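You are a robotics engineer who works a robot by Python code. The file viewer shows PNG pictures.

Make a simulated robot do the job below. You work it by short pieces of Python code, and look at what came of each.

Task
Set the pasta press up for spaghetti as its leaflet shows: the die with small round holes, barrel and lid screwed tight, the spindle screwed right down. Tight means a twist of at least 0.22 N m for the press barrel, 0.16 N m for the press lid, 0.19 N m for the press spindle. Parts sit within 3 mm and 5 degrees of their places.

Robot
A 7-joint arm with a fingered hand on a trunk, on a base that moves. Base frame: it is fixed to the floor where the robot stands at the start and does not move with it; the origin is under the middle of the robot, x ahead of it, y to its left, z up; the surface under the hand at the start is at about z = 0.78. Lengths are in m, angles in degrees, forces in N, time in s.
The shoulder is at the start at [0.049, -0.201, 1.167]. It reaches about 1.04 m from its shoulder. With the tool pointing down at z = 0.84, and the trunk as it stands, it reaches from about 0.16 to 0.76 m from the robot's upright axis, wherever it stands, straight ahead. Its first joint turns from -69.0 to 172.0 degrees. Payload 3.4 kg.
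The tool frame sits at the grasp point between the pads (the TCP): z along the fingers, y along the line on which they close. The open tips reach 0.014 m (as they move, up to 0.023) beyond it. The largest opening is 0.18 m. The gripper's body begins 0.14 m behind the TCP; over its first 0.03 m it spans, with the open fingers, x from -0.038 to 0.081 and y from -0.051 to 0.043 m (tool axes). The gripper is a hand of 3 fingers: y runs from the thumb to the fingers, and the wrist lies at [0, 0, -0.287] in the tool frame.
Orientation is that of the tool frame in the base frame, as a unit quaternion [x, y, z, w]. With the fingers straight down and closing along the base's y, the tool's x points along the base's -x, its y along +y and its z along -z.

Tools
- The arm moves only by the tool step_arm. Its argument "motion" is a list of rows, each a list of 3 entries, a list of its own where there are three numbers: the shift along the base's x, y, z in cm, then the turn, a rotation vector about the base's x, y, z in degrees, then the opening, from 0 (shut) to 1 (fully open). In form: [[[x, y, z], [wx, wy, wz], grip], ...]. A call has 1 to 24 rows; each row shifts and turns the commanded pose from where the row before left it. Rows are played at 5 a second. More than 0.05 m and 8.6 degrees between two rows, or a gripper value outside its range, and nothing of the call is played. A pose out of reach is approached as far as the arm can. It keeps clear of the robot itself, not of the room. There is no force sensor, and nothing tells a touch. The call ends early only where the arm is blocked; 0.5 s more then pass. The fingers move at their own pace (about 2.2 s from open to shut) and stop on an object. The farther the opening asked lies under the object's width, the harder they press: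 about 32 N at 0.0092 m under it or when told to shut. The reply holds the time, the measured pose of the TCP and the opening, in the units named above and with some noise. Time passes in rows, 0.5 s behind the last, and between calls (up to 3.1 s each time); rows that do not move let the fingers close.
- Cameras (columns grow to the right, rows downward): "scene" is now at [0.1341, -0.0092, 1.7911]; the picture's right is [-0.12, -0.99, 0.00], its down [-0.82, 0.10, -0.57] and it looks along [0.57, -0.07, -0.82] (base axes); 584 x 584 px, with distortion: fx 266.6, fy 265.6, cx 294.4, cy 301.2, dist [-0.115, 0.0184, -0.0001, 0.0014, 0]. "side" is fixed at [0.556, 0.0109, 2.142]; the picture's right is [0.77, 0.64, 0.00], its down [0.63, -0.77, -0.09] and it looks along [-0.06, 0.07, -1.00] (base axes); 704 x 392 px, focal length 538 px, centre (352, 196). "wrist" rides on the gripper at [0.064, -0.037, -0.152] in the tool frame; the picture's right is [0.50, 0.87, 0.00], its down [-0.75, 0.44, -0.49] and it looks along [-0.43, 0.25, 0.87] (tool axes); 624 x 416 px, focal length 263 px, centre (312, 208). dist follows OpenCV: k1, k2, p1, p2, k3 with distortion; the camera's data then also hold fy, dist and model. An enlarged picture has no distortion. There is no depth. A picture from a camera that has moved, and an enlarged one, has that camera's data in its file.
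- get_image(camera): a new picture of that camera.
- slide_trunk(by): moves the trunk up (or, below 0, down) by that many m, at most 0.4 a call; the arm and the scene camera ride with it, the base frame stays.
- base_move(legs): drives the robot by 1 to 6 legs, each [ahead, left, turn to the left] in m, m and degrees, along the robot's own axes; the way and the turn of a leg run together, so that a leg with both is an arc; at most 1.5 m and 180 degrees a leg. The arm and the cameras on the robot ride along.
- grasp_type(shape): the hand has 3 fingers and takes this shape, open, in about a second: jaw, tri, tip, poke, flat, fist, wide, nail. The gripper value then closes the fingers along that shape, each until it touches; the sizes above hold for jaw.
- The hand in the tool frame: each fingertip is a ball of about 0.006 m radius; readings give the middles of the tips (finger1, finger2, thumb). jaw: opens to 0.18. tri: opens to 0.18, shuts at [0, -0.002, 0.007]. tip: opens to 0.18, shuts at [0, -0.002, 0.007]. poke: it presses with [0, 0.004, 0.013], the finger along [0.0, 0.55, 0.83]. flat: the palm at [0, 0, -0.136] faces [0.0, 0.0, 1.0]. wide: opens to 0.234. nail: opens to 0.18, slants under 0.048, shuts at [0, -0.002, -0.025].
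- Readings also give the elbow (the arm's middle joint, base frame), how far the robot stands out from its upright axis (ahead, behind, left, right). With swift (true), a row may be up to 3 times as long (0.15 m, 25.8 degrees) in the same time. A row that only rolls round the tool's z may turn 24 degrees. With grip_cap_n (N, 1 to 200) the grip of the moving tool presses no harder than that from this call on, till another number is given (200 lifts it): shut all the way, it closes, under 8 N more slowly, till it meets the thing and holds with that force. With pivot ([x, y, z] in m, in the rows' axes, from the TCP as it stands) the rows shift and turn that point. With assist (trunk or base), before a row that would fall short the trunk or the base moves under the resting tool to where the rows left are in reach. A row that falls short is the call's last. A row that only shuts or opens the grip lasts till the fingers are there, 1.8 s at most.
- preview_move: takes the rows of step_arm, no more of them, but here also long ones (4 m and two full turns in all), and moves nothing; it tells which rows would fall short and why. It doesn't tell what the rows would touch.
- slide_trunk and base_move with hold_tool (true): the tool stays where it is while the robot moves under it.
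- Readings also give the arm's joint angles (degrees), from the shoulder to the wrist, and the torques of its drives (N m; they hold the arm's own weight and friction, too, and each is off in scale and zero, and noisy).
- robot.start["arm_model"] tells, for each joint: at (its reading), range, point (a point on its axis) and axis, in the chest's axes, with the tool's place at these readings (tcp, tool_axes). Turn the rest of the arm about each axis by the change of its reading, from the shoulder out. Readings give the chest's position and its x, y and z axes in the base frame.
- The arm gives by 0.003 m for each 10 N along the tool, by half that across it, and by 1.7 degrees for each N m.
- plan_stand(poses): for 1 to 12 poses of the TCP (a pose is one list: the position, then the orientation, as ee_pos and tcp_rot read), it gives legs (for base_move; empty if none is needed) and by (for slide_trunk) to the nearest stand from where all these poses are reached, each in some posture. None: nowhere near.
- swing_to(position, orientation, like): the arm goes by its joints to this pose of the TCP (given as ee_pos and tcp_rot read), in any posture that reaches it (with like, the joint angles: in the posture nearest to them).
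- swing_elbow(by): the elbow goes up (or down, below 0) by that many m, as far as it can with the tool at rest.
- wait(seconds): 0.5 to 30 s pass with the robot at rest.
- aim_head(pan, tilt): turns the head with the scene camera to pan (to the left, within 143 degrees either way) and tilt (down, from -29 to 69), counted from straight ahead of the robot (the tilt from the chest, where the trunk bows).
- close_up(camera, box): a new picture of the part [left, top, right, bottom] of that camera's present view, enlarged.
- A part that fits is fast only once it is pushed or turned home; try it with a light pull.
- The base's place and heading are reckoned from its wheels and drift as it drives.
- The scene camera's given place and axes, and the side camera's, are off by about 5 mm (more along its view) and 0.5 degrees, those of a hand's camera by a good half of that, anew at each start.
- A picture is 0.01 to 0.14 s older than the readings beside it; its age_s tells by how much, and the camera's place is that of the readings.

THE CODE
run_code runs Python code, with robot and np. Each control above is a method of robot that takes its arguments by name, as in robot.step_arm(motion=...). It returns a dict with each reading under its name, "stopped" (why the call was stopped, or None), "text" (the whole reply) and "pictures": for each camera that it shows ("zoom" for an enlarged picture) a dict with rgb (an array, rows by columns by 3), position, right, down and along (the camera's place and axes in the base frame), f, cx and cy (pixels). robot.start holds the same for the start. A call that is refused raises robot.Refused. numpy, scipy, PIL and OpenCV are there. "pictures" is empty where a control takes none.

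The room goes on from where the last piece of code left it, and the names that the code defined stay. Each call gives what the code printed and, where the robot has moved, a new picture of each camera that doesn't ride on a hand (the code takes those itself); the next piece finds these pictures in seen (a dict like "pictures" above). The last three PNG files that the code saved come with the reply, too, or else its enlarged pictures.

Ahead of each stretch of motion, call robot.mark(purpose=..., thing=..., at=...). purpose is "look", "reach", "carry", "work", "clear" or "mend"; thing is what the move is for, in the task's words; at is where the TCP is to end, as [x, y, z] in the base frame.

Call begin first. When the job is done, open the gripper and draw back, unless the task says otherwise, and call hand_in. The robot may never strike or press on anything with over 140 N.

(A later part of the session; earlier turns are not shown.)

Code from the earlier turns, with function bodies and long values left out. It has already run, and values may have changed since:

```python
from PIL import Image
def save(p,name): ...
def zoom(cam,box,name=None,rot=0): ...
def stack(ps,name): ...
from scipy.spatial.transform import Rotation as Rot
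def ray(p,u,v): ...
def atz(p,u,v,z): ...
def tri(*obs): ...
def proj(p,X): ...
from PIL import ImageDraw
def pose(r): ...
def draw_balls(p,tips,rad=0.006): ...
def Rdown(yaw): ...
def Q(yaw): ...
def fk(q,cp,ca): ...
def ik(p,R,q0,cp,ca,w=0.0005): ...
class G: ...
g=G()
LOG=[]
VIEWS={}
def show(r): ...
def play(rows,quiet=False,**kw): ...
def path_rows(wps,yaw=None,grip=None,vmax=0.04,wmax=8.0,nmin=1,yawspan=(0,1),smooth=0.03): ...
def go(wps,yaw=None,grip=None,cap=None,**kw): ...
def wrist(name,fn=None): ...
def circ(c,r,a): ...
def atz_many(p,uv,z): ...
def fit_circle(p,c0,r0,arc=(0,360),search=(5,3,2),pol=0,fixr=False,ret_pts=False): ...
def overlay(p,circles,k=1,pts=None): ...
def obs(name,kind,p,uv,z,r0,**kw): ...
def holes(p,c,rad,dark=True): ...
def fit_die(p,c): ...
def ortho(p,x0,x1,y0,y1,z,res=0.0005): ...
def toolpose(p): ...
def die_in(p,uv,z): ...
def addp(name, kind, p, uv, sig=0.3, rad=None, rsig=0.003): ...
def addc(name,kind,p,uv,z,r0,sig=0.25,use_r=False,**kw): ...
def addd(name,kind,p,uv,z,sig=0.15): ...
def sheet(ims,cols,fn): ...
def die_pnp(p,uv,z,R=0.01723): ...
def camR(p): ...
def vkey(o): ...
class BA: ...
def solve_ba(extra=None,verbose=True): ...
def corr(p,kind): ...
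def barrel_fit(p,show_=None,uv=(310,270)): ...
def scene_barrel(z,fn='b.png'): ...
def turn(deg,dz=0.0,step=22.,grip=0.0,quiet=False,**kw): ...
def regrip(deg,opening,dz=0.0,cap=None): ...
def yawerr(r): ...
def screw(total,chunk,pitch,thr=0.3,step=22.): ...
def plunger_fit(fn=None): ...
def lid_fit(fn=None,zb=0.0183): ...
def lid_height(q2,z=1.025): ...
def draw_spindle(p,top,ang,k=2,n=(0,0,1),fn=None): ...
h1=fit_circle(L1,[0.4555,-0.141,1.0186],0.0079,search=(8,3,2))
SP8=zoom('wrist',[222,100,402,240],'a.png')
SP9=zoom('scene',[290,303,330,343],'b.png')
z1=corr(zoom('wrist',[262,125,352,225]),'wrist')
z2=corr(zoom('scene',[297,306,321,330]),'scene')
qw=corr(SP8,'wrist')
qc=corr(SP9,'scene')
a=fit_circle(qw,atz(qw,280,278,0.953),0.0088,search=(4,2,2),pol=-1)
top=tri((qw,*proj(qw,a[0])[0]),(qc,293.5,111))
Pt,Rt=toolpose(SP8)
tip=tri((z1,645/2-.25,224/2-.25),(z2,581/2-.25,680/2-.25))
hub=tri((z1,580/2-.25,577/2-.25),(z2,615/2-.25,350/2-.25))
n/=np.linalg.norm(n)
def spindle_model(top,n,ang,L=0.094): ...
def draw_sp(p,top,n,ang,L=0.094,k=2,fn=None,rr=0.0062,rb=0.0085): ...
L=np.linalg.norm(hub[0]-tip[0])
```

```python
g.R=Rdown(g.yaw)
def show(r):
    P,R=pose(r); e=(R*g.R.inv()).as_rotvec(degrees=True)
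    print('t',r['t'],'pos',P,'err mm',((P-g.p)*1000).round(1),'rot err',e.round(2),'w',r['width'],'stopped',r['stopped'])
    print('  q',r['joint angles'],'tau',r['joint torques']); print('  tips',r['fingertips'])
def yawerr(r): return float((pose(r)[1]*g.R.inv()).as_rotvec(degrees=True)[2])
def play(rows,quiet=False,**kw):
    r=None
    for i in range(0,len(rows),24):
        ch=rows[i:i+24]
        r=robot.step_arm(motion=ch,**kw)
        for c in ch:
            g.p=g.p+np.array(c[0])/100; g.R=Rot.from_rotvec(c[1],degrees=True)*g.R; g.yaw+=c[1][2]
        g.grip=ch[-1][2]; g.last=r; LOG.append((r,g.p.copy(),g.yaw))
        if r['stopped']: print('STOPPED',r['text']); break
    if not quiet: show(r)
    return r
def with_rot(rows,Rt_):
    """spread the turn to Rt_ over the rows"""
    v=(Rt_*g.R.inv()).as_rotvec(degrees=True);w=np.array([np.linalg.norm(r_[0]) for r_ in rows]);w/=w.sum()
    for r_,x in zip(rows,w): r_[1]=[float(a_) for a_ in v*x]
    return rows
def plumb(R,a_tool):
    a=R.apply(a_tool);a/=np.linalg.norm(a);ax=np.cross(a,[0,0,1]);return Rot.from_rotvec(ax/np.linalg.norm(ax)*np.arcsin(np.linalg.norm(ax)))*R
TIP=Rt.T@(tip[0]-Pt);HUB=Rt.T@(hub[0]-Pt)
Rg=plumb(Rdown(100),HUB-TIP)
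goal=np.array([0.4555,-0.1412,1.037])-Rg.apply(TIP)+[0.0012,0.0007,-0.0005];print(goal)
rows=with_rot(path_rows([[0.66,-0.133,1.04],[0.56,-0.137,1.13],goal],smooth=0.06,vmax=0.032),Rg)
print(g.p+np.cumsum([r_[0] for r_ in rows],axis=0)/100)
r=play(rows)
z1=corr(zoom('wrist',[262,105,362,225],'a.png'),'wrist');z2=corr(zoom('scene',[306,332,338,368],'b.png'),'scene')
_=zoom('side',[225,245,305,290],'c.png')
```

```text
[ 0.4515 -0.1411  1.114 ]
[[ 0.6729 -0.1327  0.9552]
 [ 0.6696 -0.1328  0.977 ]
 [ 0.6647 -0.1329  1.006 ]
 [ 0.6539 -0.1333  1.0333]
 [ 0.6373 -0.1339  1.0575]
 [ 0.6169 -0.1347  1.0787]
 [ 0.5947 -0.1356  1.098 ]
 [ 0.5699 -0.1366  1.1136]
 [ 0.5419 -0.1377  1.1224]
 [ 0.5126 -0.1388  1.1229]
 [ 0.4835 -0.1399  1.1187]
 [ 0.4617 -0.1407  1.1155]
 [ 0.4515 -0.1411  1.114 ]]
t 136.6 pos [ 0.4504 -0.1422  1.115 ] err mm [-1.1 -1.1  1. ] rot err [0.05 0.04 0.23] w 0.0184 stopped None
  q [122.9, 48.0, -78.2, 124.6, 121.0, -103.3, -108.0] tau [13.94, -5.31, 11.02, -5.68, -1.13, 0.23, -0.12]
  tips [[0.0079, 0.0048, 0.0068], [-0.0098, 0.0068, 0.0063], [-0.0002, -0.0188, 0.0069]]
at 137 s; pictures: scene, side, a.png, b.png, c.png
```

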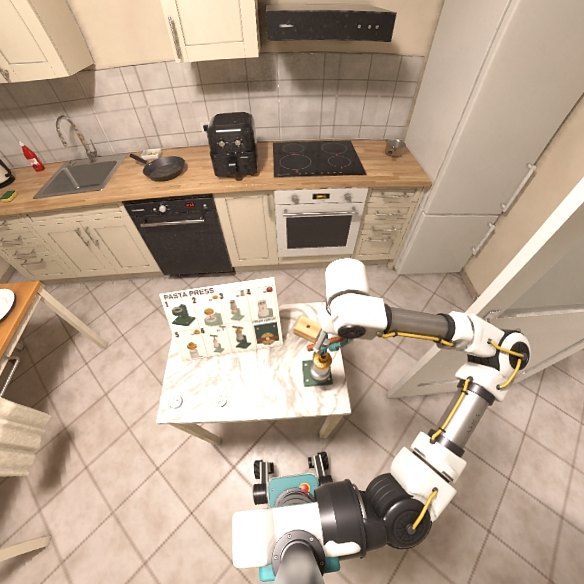

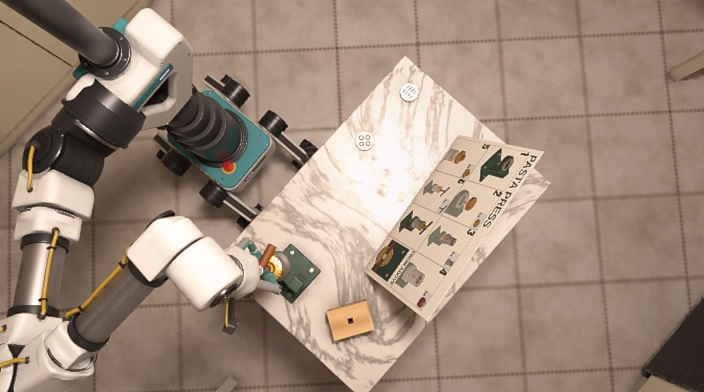

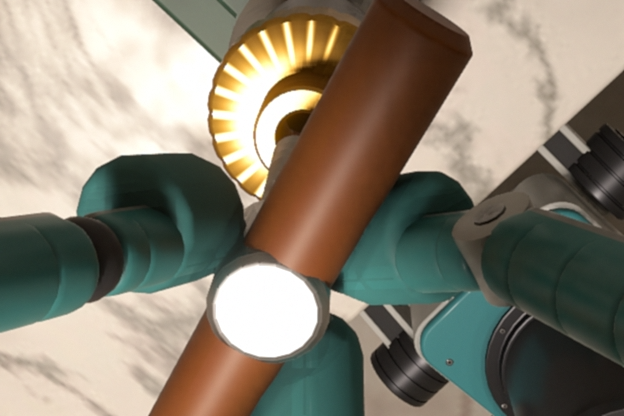

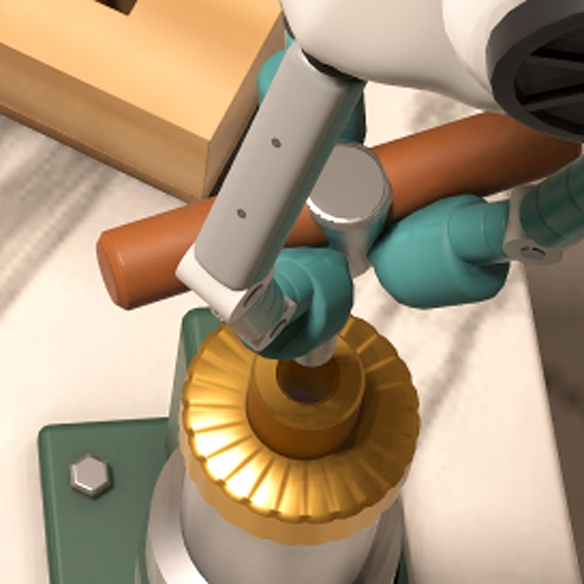

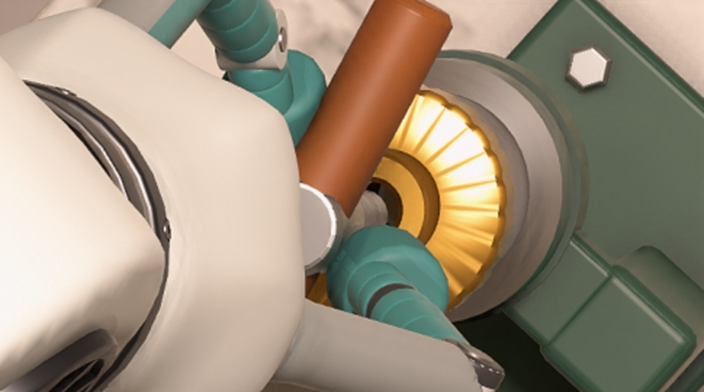

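```python
z3=corr(_,'side');Pt,Rt=toolpose(zoom('wrist',[262,105,362,225]))
hw=fit_circle(z1,[0.4555,-0.1412,1.0186],0.0079,arc=(-50,70),search=(8,3,2),fixr=True);hc=fit_circle(z2,[0.4565,-0.1417,1.0186],0.0079,arc=(100,280),search=(4,2,2),fixr=True)
bw=fit_circle(z1,hw[0],0.0135,arc=(-40,90),search=(4,2,2));print('hole wrist',hw,bw,'\nhole scene',hc)
# bring each camera into one frame by the hole
def shifted(p,d): q=dict(p);q['position']=p['position']+d;return q
HOLE=np.array([0.4555,-0.1410,1.0186])
y1=shifted(z1,HOLE-hw[0]);y2=shifted(z2,HOLE-hc[0]);y3=shifted(z3,HOLE-h1[0])
hb=tri((y1,267,309),(y2,348.5,182));print('hub',hb,proj(y3,hb[0]))
tp=tri((y2,316,347),(y3,364,208));print('tip',tp,proj(y1,tp[0]))
n=hb[0]-tp[0];print(np.linalg.norm(n));n/=np.linalg.norm(n);print(np.degrees(n[:2]))
ims=[]
for y_ in (y1,y2,y3):
    y_=dict(y_);im=draw_sp(y_,hb[0],n,102,0.0888,k=3);d=ImageDraw.Draw(im)
    for u,v in (proj(y_,circ(HOLE,0.0079,np.arange(0,360,4.)))+.5)*3-.5: d.point([round(u),round(v)],fill=(0,255,0))
    u,v=(proj(y_,tp[0])[0]+proj(y_,hb[0])[0])/2*3;ims.append(np.array(im.crop((int(u-350),int(v-450),int(u+350),int(v+450)))))
sheet(ims[:2],2,'a.png');sheet(ims[2:],1,'b.png')
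```

```text
hole wrist (array([ 0.4548, -0.1413,  1.0186]), 0.0079, np.float64(0.2313153234923951)) (array([ 0.4549, -0.1414,  1.0186]), np.float64(0.013083166166019134), np.float64(0.21905652157381286)) 
hole scene (array([ 0.4564, -0.1419,  1.0186]), 0.0079, np.float64(0.46267680834677744))
hub (array([ 0.4549, -0.1402,  1.126 ]), [0.0005519016962729699, 0.0005519016962729002]) [[290.4215 229.6431]]
tip (array([ 0.4557, -0.1404,  1.0346]), [0.001205182014218067, 0.001205182014218239]) [[297.6434 155.3975]]
0.09139032913720385
[-0.4567  0.1296]
at 137 s; pictures: a.png, b.png
```

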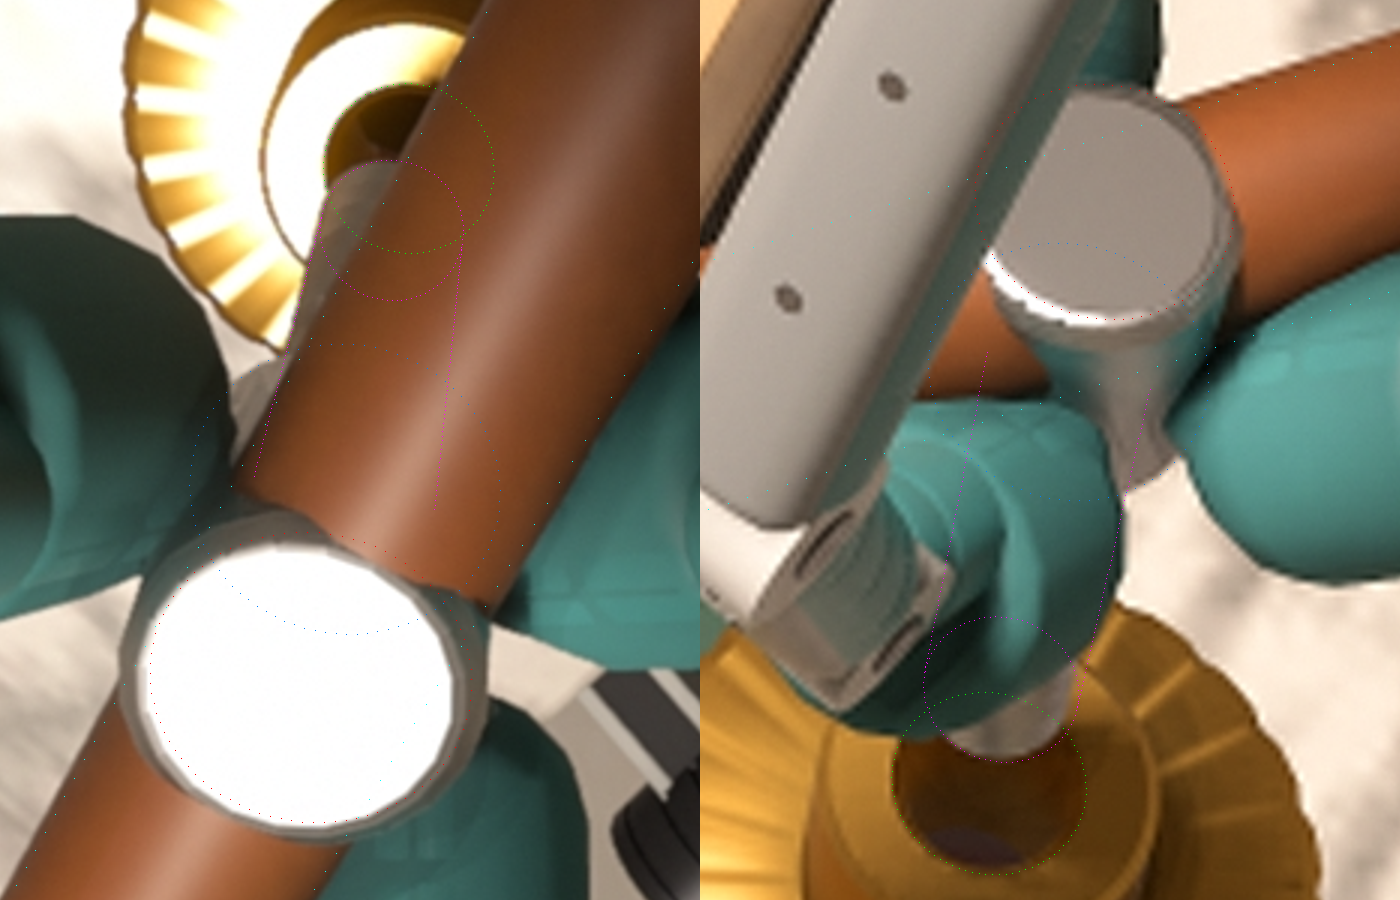

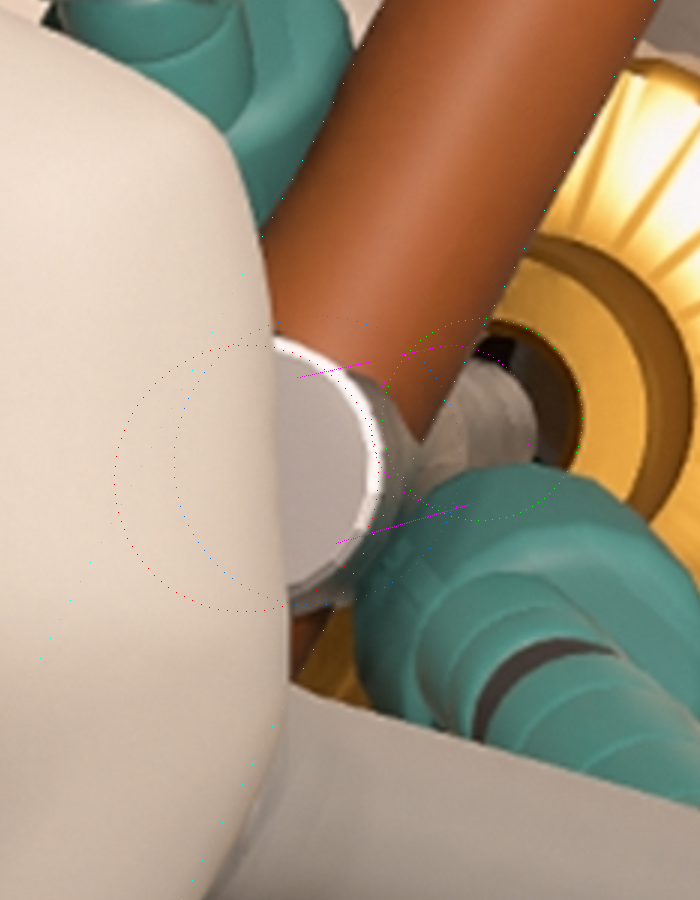

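```python
r=go([g.p+[0,-0.0002,-0.022]],vmax=0.007)
def touched(r): return r['ee_pos'][2]-g.p[2]>0.0022
while not touched(r) and g.p[2]>1.04:
    r=go([g.p+[0,0,-0.005]],vmax=0.005)
def sp_views():
    return corr(zoom('wrist',[262,105,362,225],'a.png'),'wrist'),corr(zoom('scene',[304,332,340,368],'b.png'),'scene'),corr(zoom('side',[225,245,305,290],'c.png'),'side')
z1,z2,z3=sp_views()
```

```text
t 138.2 pos [ 0.4512 -0.1439  1.0935] err mm [-0.3 -2.6  1.5] rot err [0.02 0.37 0.23] w 0.0186 stopped None
  q [121.4, 48.9, -79.8, 126.7, 119.0, -101.4, -107.9] tau [14.96, -5.64, 11.04, -5.34, -1.32, 0.87, -0.07]
  tips [[0.0081, 0.0058, 0.0063], [-0.0098, 0.0068, 0.0063], [0.0004, -0.0198, 0.0071]]
t 138.8 pos [ 0.4512 -0.1432  1.0913] err mm [-0.3 -1.9  4.3] rot err [0.05 0.04 0.07] w 0.0188 stopped None
  q [121.2, 49.0, -79.9, 126.8, 118.6, -101.2, -107.9] tau [10.97, -5.05, 8.49, -3.98, -0.98, 1.19, -0.15]
  tips [[0.0081, 0.0058, 0.0063], [-0.0098, 0.0068, 0.0063], [0.0004, -0.0198, 0.0071]]
at 139 s; pictures: scene, side, a.png, b.png, c.png
```

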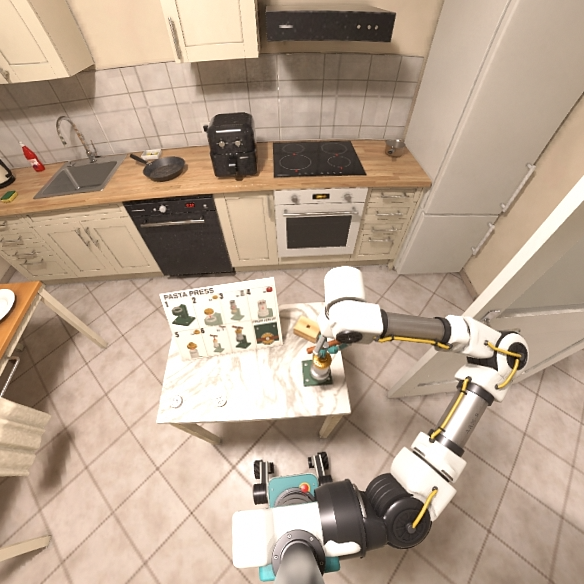

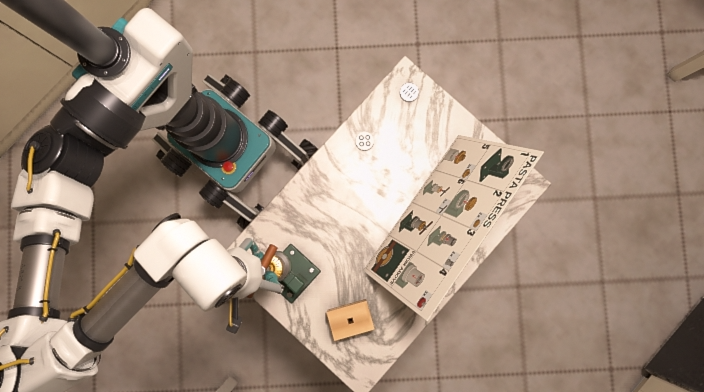

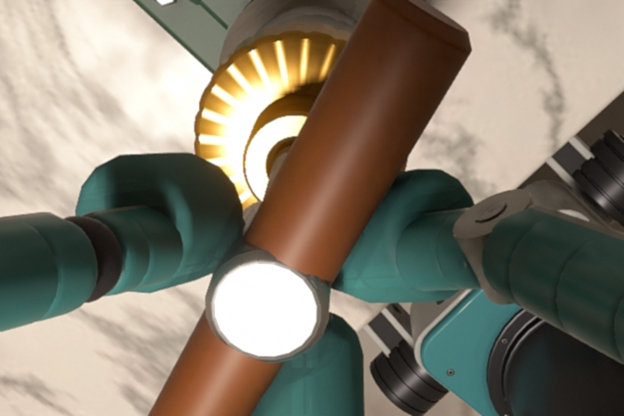

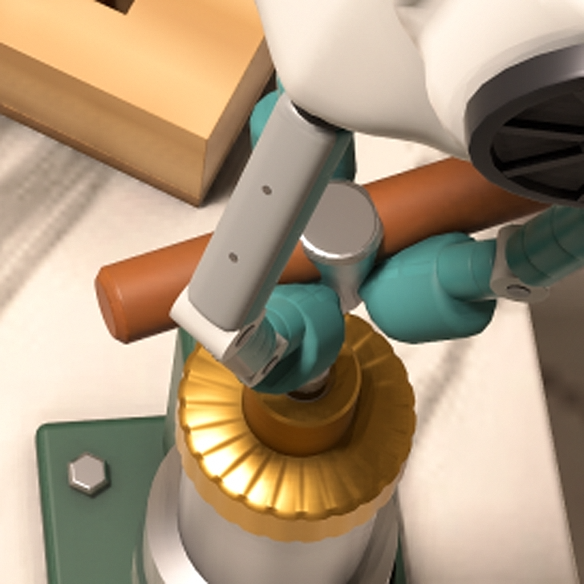

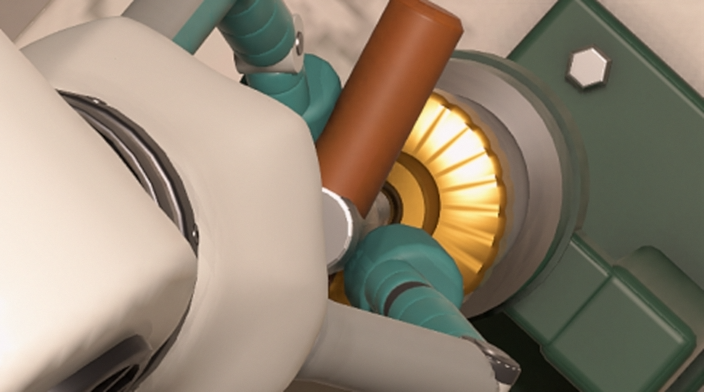

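```python
AX=np.array([0.4563,-0.1393])
def orbit_rows(deg,dz,step,grip=0.0):
    n=int(np.ceil(abs(deg)/step-1e-9));rows=[];p=g.p.copy()
    for i in range(n):
        Rz=Rot.from_euler('z',deg/n,degrees=True);c=np.r_[AX,p[2]];p2=c+Rz.apply(p-c)+[0,0,dz/n]
        rows.append([[float(x) for x in (p2-p)*100],[0,0,float(deg/n)],grip]);p=p2
    return rows
def hub_height(z=None,fn=None):
    q=corr(zoom('wrist',[252,135,362,235]),'wrist');Pt,Rt=toolpose(g.lastw) if False else (None,None)
    return q
robot.mark(purpose='work',thing='press spindle',at=[0.4563,-0.1393,1.036])
try:
    r=play(orbit_rows(-110,-0.0012,16))
except robot.Refused as e:
    print('refused',e); r=play(orbit_rows(-110,-0.0012,8.5))
z1,z2,z3=sp_views()
```

```text
t 140.7 pos [ 0.4563 -0.1337  1.089 ] err mm [0.2 0.4 3.2] rot err [ 0.35 -0.13 -0.1 ] w 0.0196 stopped None
  q [133.1, 43.7, -95.7, 122.8, 122.8, -95.6, -1.6] tau [13.15, -4.1, 8.67, -5.36, -0.87, -0.14, -0.11]
  tips [[0.0095, 0.0042, 0.007], [-0.0091, 0.0056, 0.0071], [0.0004, -0.0198, 0.0071]]
at 141 s; pictures: scene, side, a.png, b.png, c.png
```

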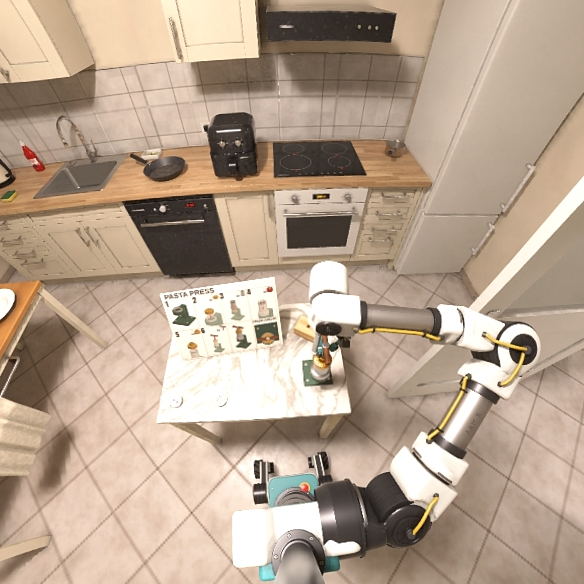

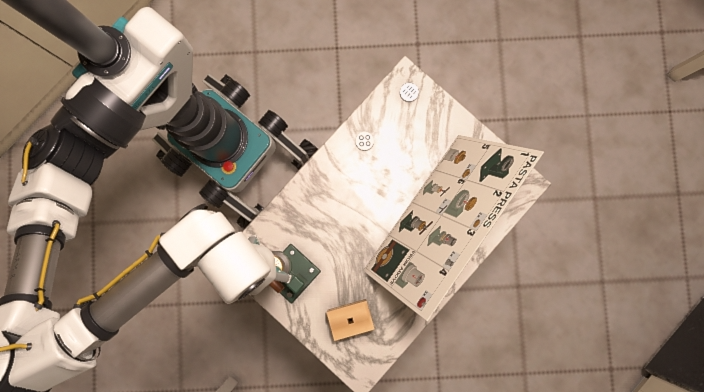

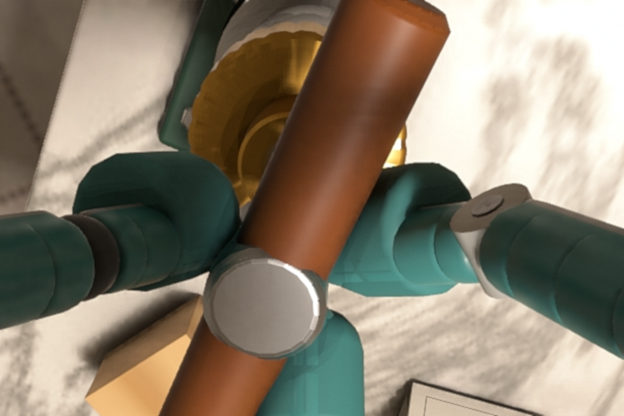

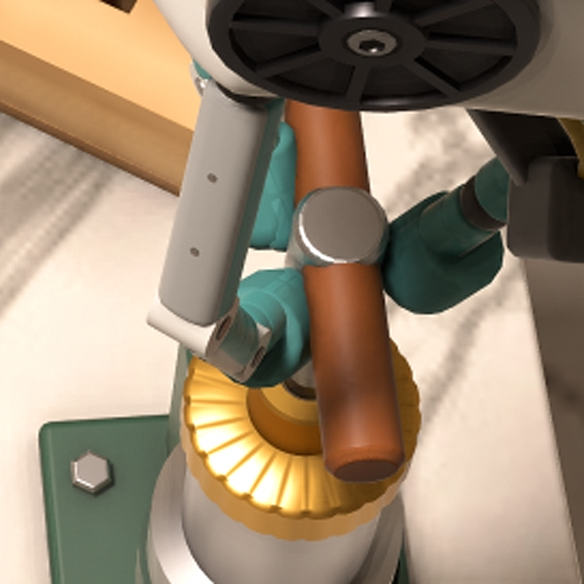

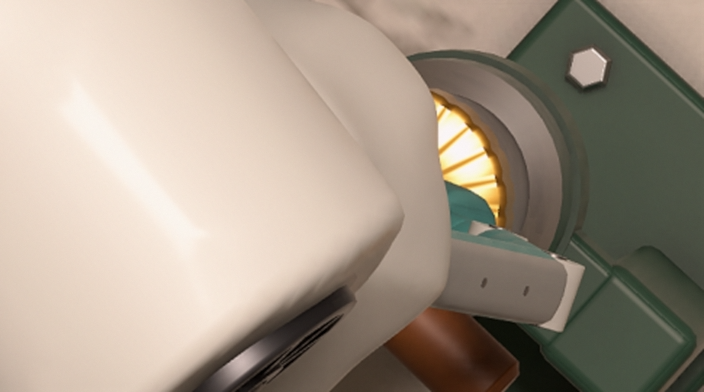

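```python
def hub_z(q,z,rad=0.0091):
    h=fit_circle(q,[0.4566,-0.1418,z],rad,search=(6,3,2));o,d=ray(q,*proj(q,h[0])[0])
    t=(np.array([0.4566,-0.1418])-o[:2])@d[:2]/(d[:2]@d[:2]);X=o+d*t;print('hub top on axis',X,'r',round(h[1]*1000,2),'res',round(h[2],2));return X,h
hub_z(z2,1.100)
r=play(orbit_rows(-156,-0.002,19.5))
print([l for l in g.last['text'].split('\n') if 'allow' in l])
z1,z2,z3=sp_views()
X,h=hub_z(z2,1.098);overlay(z2,[h[:2]],2).save('b.png')
```

```text
hub top on axis [ 0.4565 -0.1421  1.1005] r 9.56 res 0.47
t 142.9 pos [ 0.4596 -0.1467  1.0844] err mm [ 1.  -2.8  0.6] rot err [-0.25 -0.13  0.25] w 0.0193 stopped None
  q [152.3, 42.1, -119.6, 121.9, 131.9, -79.8, 141.3] tau [12.4, -7.17, 10.31, -5.24, 0.25, 1.01, -0.01]
  tips [[0.008, 0.0046, 0.0071], [-0.0094, 0.0059, 0.0074], [0.0001, -0.0208, 0.0058]]
["joints allow a turn about the tool's z of: [50.0, -330.0]"]
hub top on axis [ 0.4566 -0.1418  1.0944] r 9.17 res 0.58
at 143 s; pictures: scene, side, a.png, c.png, b.png
```

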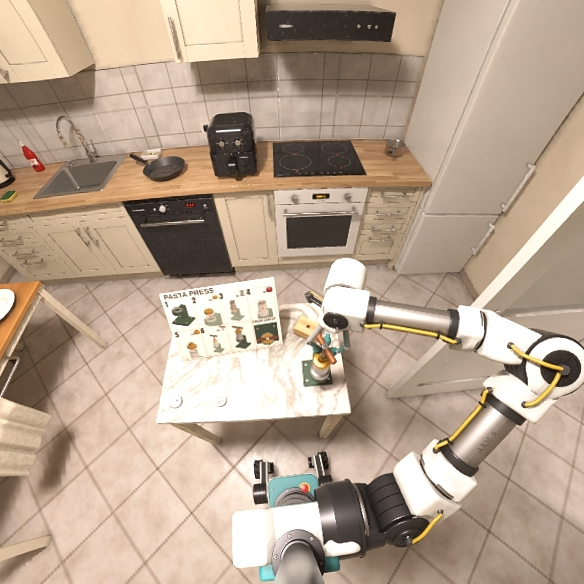

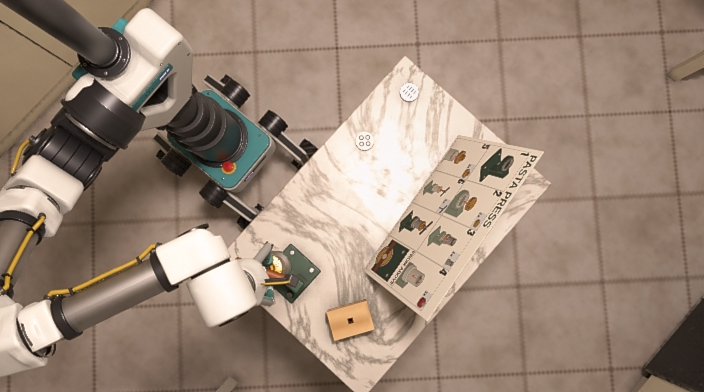

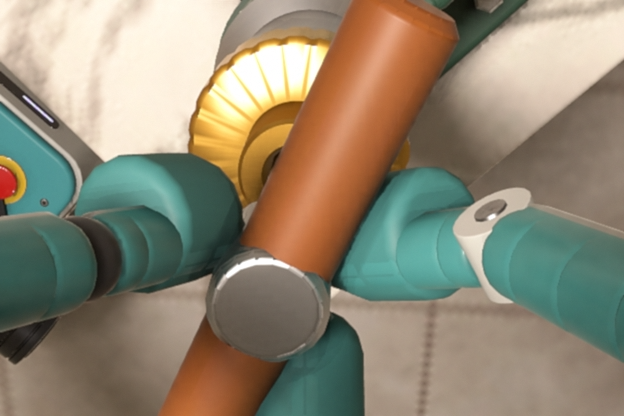

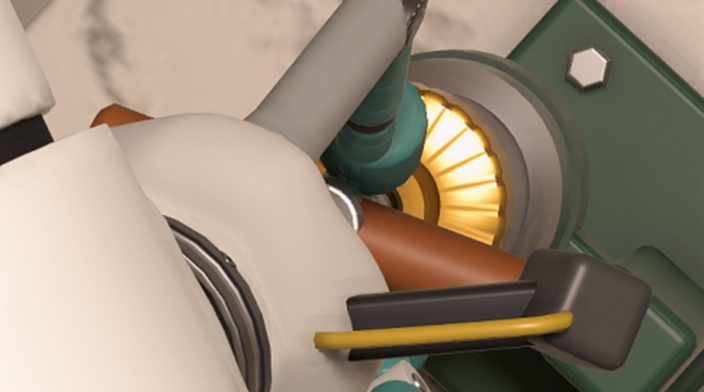

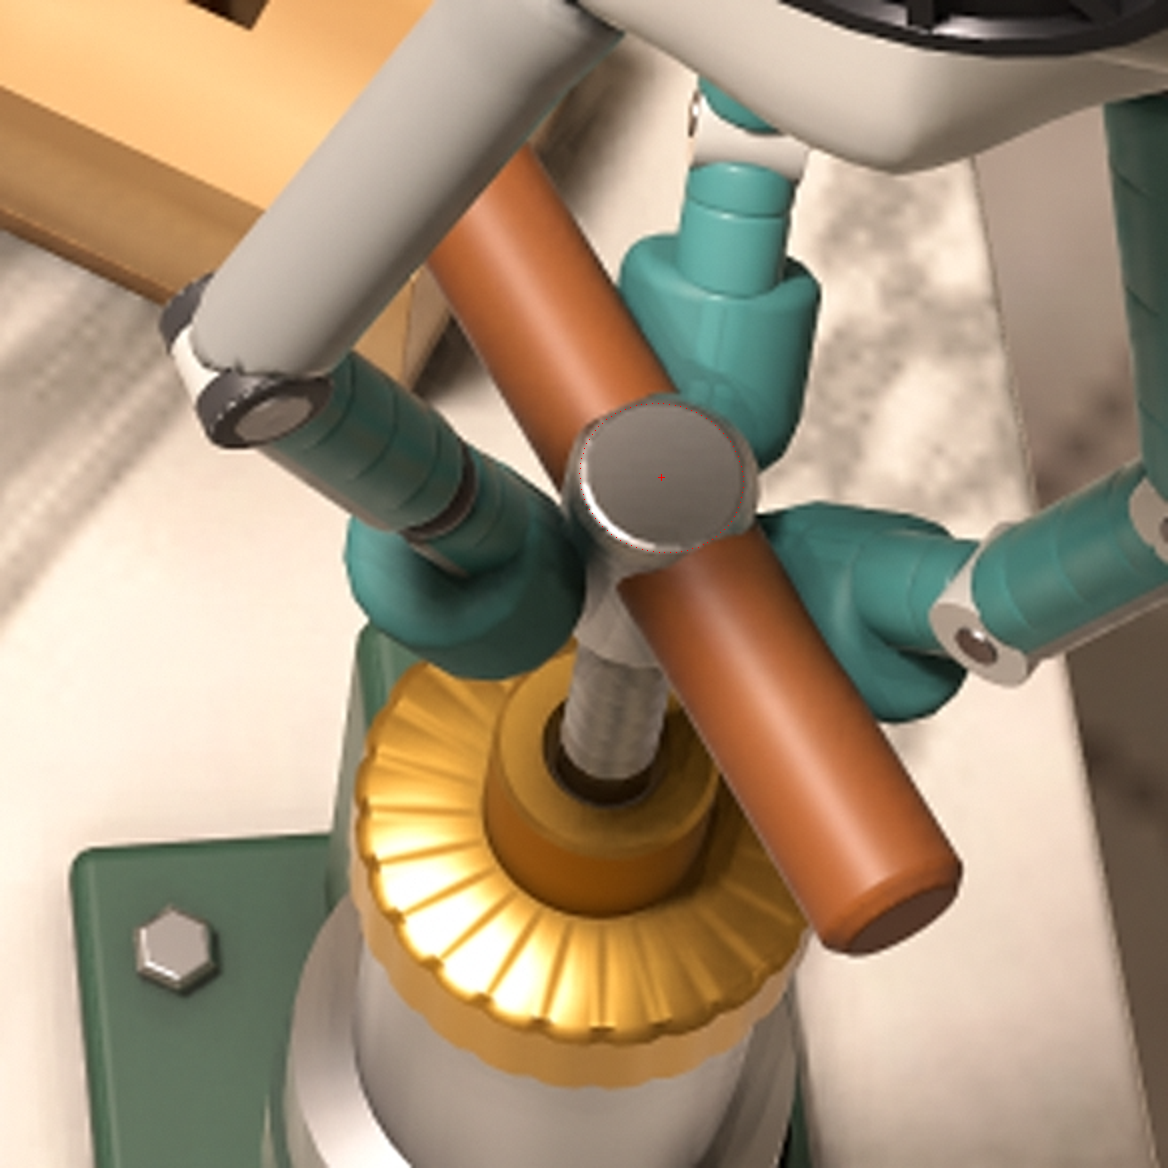

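```python
PSI=-166.;TH=np.array([np.cos(np.radians(270+PSI)),np.sin(np.radians(270+PSI))]);RHO=0.042
def crank_tcp(theta,z):
    t=np.radians(theta);return np.r_[AX+RHO*np.array([np.cos(t),np.sin(t)])-0.101*TH,z]
th0=270+PSI-20
tgt=crank_tcp(th0,1.0855);print(g.p,tgt)
d=(tgt-g.p)*100;w=np.array([0.4,0.8,1,1,1,1,1,1,1,0.6]);w/=w.sum()
v=(Rdown(PSI)*g.R.inv()).as_rotvec(degrees=True)
rows=[[[0,0,0],[0,0,0],0.3]]+[[list(d*x),list(v*x),1.0] for x in w]
pv=rows+[[list((crank_tcp(th0-90*(i+1),1.0855-0.0025*(i+1))-crank_tcp(th0-90*i,1.0855-0.0025*i))*100),[0,0,0],1.0] for i in range(12)]
t=robot.preview_move(motion=pv)['text'];print(t)
if 'every row is in reach' in t:
    robot.mark(purpose='work',thing='press spindle',at=list(tgt))
    r=play(rows);g.theta=th0
    z2=corr(zoom('scene',[300,328,356,384],'b.png'),'scene');z3=corr(zoom('side',[215,240,325,302],'c.png'),'side');wrist('c0','a.png')
    hub_z(z2,1.0944)
```

```text
[ 0.4586 -0.1439  1.0838] [ 0.4851 -0.1955  1.0855]
every row is in reach
fingertips at the last pose, as now bent (base frame): [[0.493, -0.2, 1.049], [0.476, -0.205, 1.049], [0.48, -0.177, 1.05]]
t 146.9 pos [ 0.4847 -0.1958  1.0853] err mm [-0.4 -0.3 -0.2] rot err [0.31 0.27 0.25] w 0.1798 stopped None
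  q [148.2, 47.1, -117.8, 119.1, 125.8, -86.5, 137.9] tau [13.28, -8.47, 10.17, -6.43, -1.08, 0.21, -0.2]
  tips [[0.0836, 0.0482, 0.007], [-0.0834, 0.0481, 0.0073], [-0.0011, -0.0962, 0.007]]
hub top on axis [ 0.4564 -0.1424  1.096 ] r 9.98 res 0.68
at 147 s; pictures: scene, side, b.png, c.png, a.png
```

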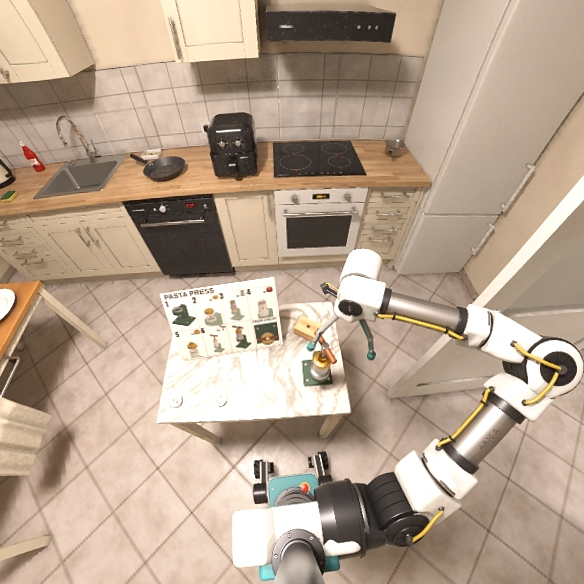

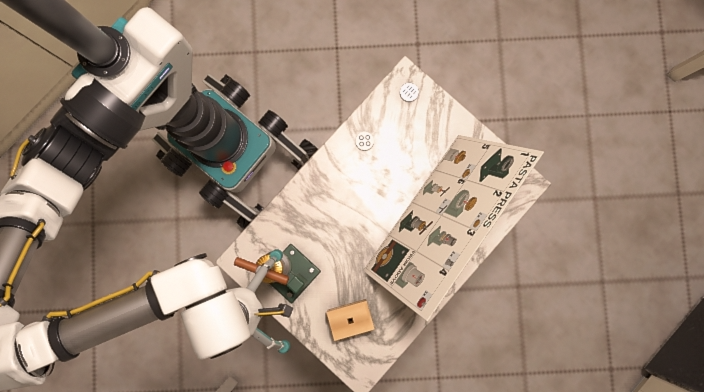

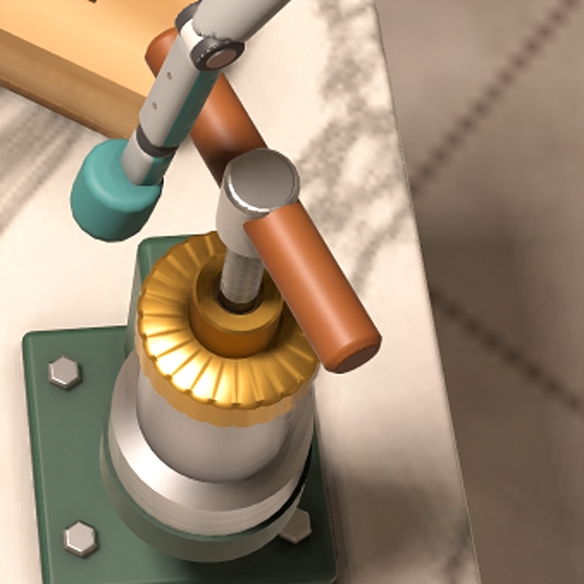

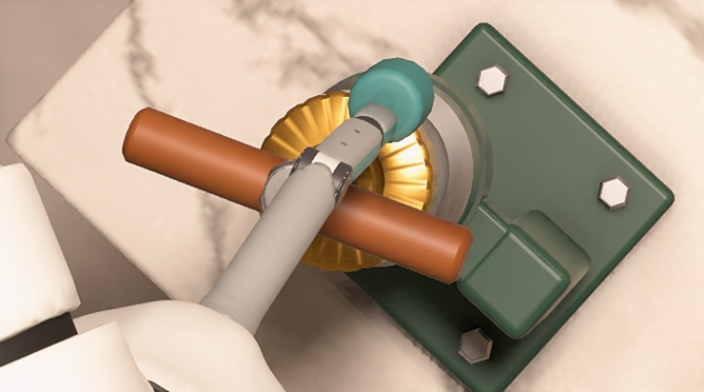

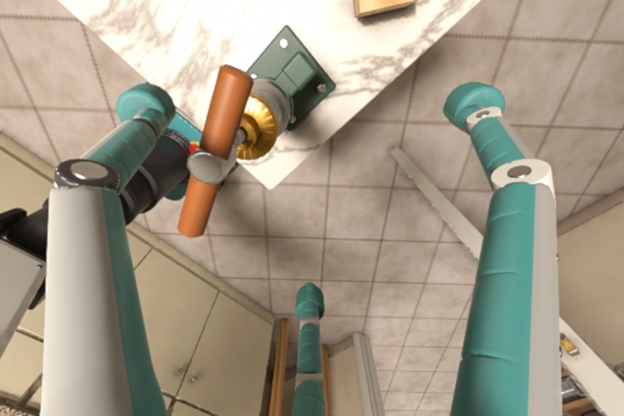

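```python
def on_axis(q,uv,ax=(0.4566,-0.1418)):
    o,d=ray(q,*uv);t=(np.array(ax)-o[:2])@d[:2]/(d[:2]@d[:2]);return o+d*t
print('hub',on_axis(z2,(263.5,181)))
pk=tri((z3,391,100),(z2,117,190));print('puck',pk,pk[0][:2]-[0.456,-0.1413],np.linalg.norm(pk[0][:2]-[0.456,-0.1413]))
A=atz(z3,133,134,1.085);B=atz(z3,465,257,1.085);print(A,B,(A+B)/2,np.degrees(np.arctan2(*(B-A)[1::-1])))
print('ends',tri((z3,133,134),(z2,355,357)))
def crank(deg,pitch,step=22.,free=0.,ease=True):
    n=int(np.ceil(deg/step-1e-9));w=np.ones(n)
    if ease and n>=3: w=np.r_[0.5,np.ones(n-1),0.5]
    s=np.r_[0,np.cumsum(w)]/w.sum()*deg
    P=[g.p.copy()]+[crank_tcp(g.theta-x,g.p[2]-pitch*max(0,x-free)/360) for x in s[1:]]
    r=play([[[float(a_) for a_ in (P[i+1]-P[i])*100],[0,0,0],1.0] for i in range(len(P)-1)]);g.theta-=deg;return r
r=crank(39+450,0.010,free=39)
z2=corr(zoom('scene',[300,328,356,384],'b.png'),'scene');z3=corr(zoom('side',[215,240,325,302],'c.png'),'side');wrist('c1','a.png');print(g.theta)
```

```text
hub [ 0.4563 -0.1426  1.0952]
puck (array([ 0.4596, -0.1008,  1.0926]), [0.0006336895010882625, 0.0006336895010882478]) [0.0036 0.0405] 0.04061154971782711
[ 0.4043 -0.159   1.085 ] [ 0.5071 -0.1233  1.085 ] [ 0.4557 -0.1412  1.085 ] 19.191063422727932
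ends (array([ 0.4048, -0.1588,  1.0884]), [0.0002853138105171502, 0.00028531381051708556])
t 152.0 pos [ 0.511  -0.268   1.0727] err mm [ 0.6 -1.  -0.3] rot err [ 0.13 -0.1   0.01] w 0.1797 stopped None
  q [144.3, 54.6, -117.4, 115.6, 119.4, -91.5, 130.7] tau [13.56, -9.92, 10.37, -4.59, -1.1, -0.11, -0.16]
  tips [[0.0836, 0.0482, 0.007], [-0.0834, 0.0481, 0.0073], [-0.0002, -0.0941, 0.0082]]
-405.0
at 152 s; pictures: scene, side, b.png, c.png, a.png
```

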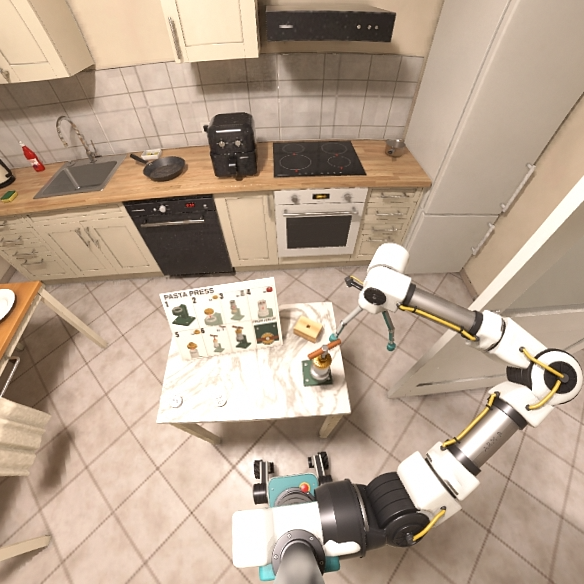

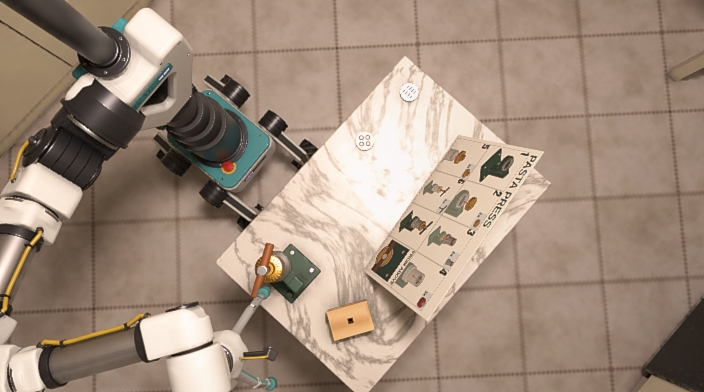

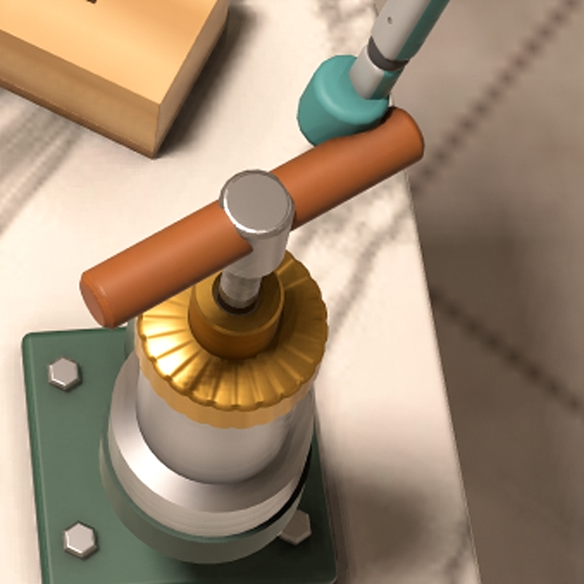

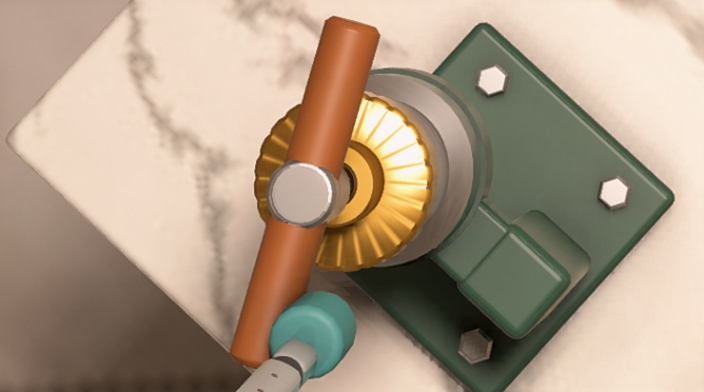

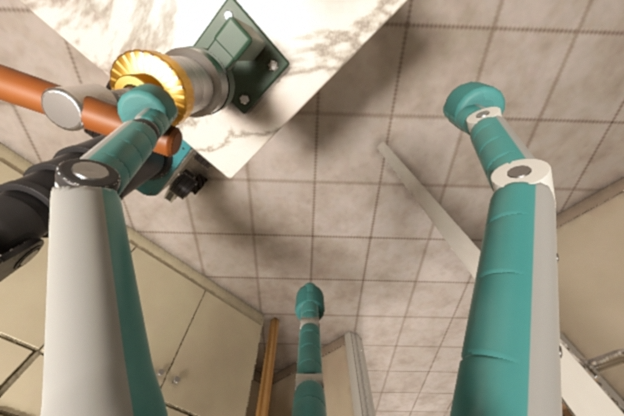

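```python
print('hub',on_axis(z2,(256,201)))
print('hub tri',tri((z2,256,201),(z3,300.5,193)))
pk=tri((z3,314,333),(z2,342,101));print('puck',pk,pk[0][:2]-[0.456,-0.1413],np.linalg.norm(pk[0][:2]-[0.456,-0.1413]))
A=atz(z3,353,22,1.073);B=atz(z3,256,366,1.073);print(A,B,(A+B)/2,np.degrees(np.arctan2(*(B-A)[1::-1])))
zw=corr(zoom('wrist',[20,50,200,170],'a.png'),'wrist')
print('hub w/side',tri((z3,300.5,193),(corr(VIEWS['c1'],'wrist'),61,109)))
zoom('scene',[316,330,344,358],'b.png')
```

```text
hub [ 0.4566 -0.1417  1.0824]
hub tri (array([ 0.4556, -0.1408,  1.0847]), [0.0005105634621609122, 0.0005105634621609756])
puck (array([ 0.4857, -0.1717,  1.0807]), [0.0009344660445151839, 0.000934466044515175]) [ 0.0297 -0.0304] 0.04255308300836026
[ 0.4331 -0.0913  1.073 ] [ 0.4779 -0.1911  1.073 ] [ 0.4555 -0.1412  1.073 ] -65.83078015925832
hub w/side (array([ 0.4558, -0.1403,  1.0812]), [0.0007909667620312019, 0.0007909667620312004])
at 152 s; pictures: a.png, b.png
```

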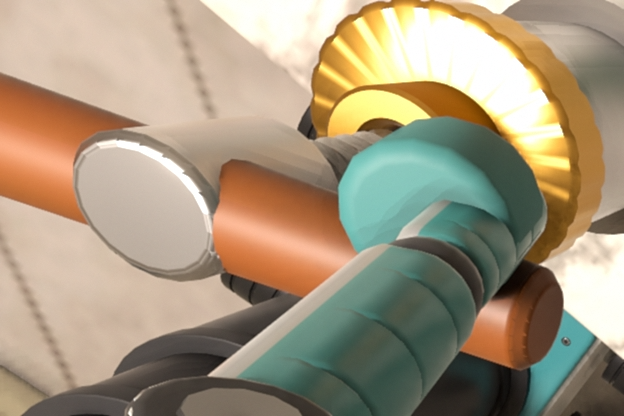

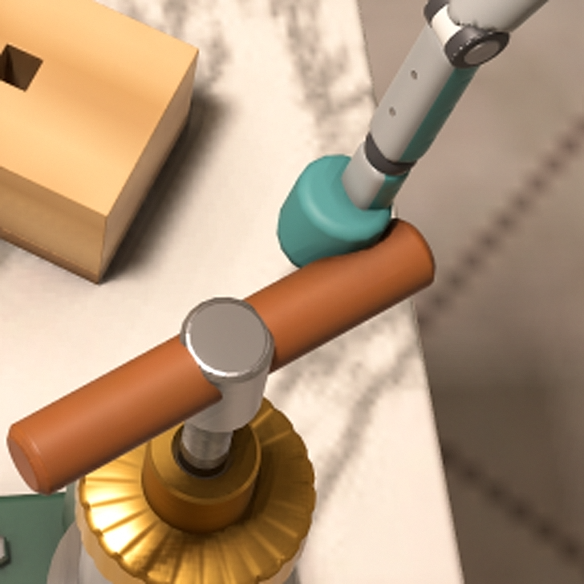

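```python
r=crank(540,0.0104,step=23.5)
if not r['stopped'] and np.abs(np.array(r['ee_pos'])-g.p).max()<0.003: r=crank(540,0.0104,step=23.5)
z2=corr(zoom('scene',[304,334,344,374],'b.png'),'scene');z3=corr(zoom('side',[215,240,325,302],'c.png'),'side');zw=corr(zoom('wrist',[20,40,260,200],'a.png'),'wrist');print(g.theta)
```

```text
t 157.3 pos [ 0.4506 -0.2078  1.0583] err mm [-0.4 -0.2  0.9] rot err [0.11 0.01 0.25] w 0.1798 stopped None
  q [146.9, 53.1, -116.2, 127.9, 122.8, -86.5, 142.5] tau [11.34, -8.32, 9.97, -6.35, -1.2, 0.58, -0.08]
  tips [[0.0836, 0.0482, 0.007], [-0.0834, 0.0481, 0.0073], [-0.0001, -0.0963, 0.0065]]
t 162.7 pos [ 0.5093 -0.2662  1.0398] err mm [-1.1  0.8 -2. ] rot err [ 0.24 -0.09 -0.56] w 0.1786 stopped None
  q [142.2, 55.7, -119.1, 118.4, 116.4, -88.2, 132.3] tau [13.66, -8.5, 9.64, -4.44, -1.05, -1.17, -0.54]
  tips [[0.0836, 0.0482, 0.007], [-0.0834, 0.0481, 0.0073], [-0.0003, -0.0982, 0.0058]]
-1485.0
at 163 s; pictures: scene, side, b.png, c.png, a.png
```

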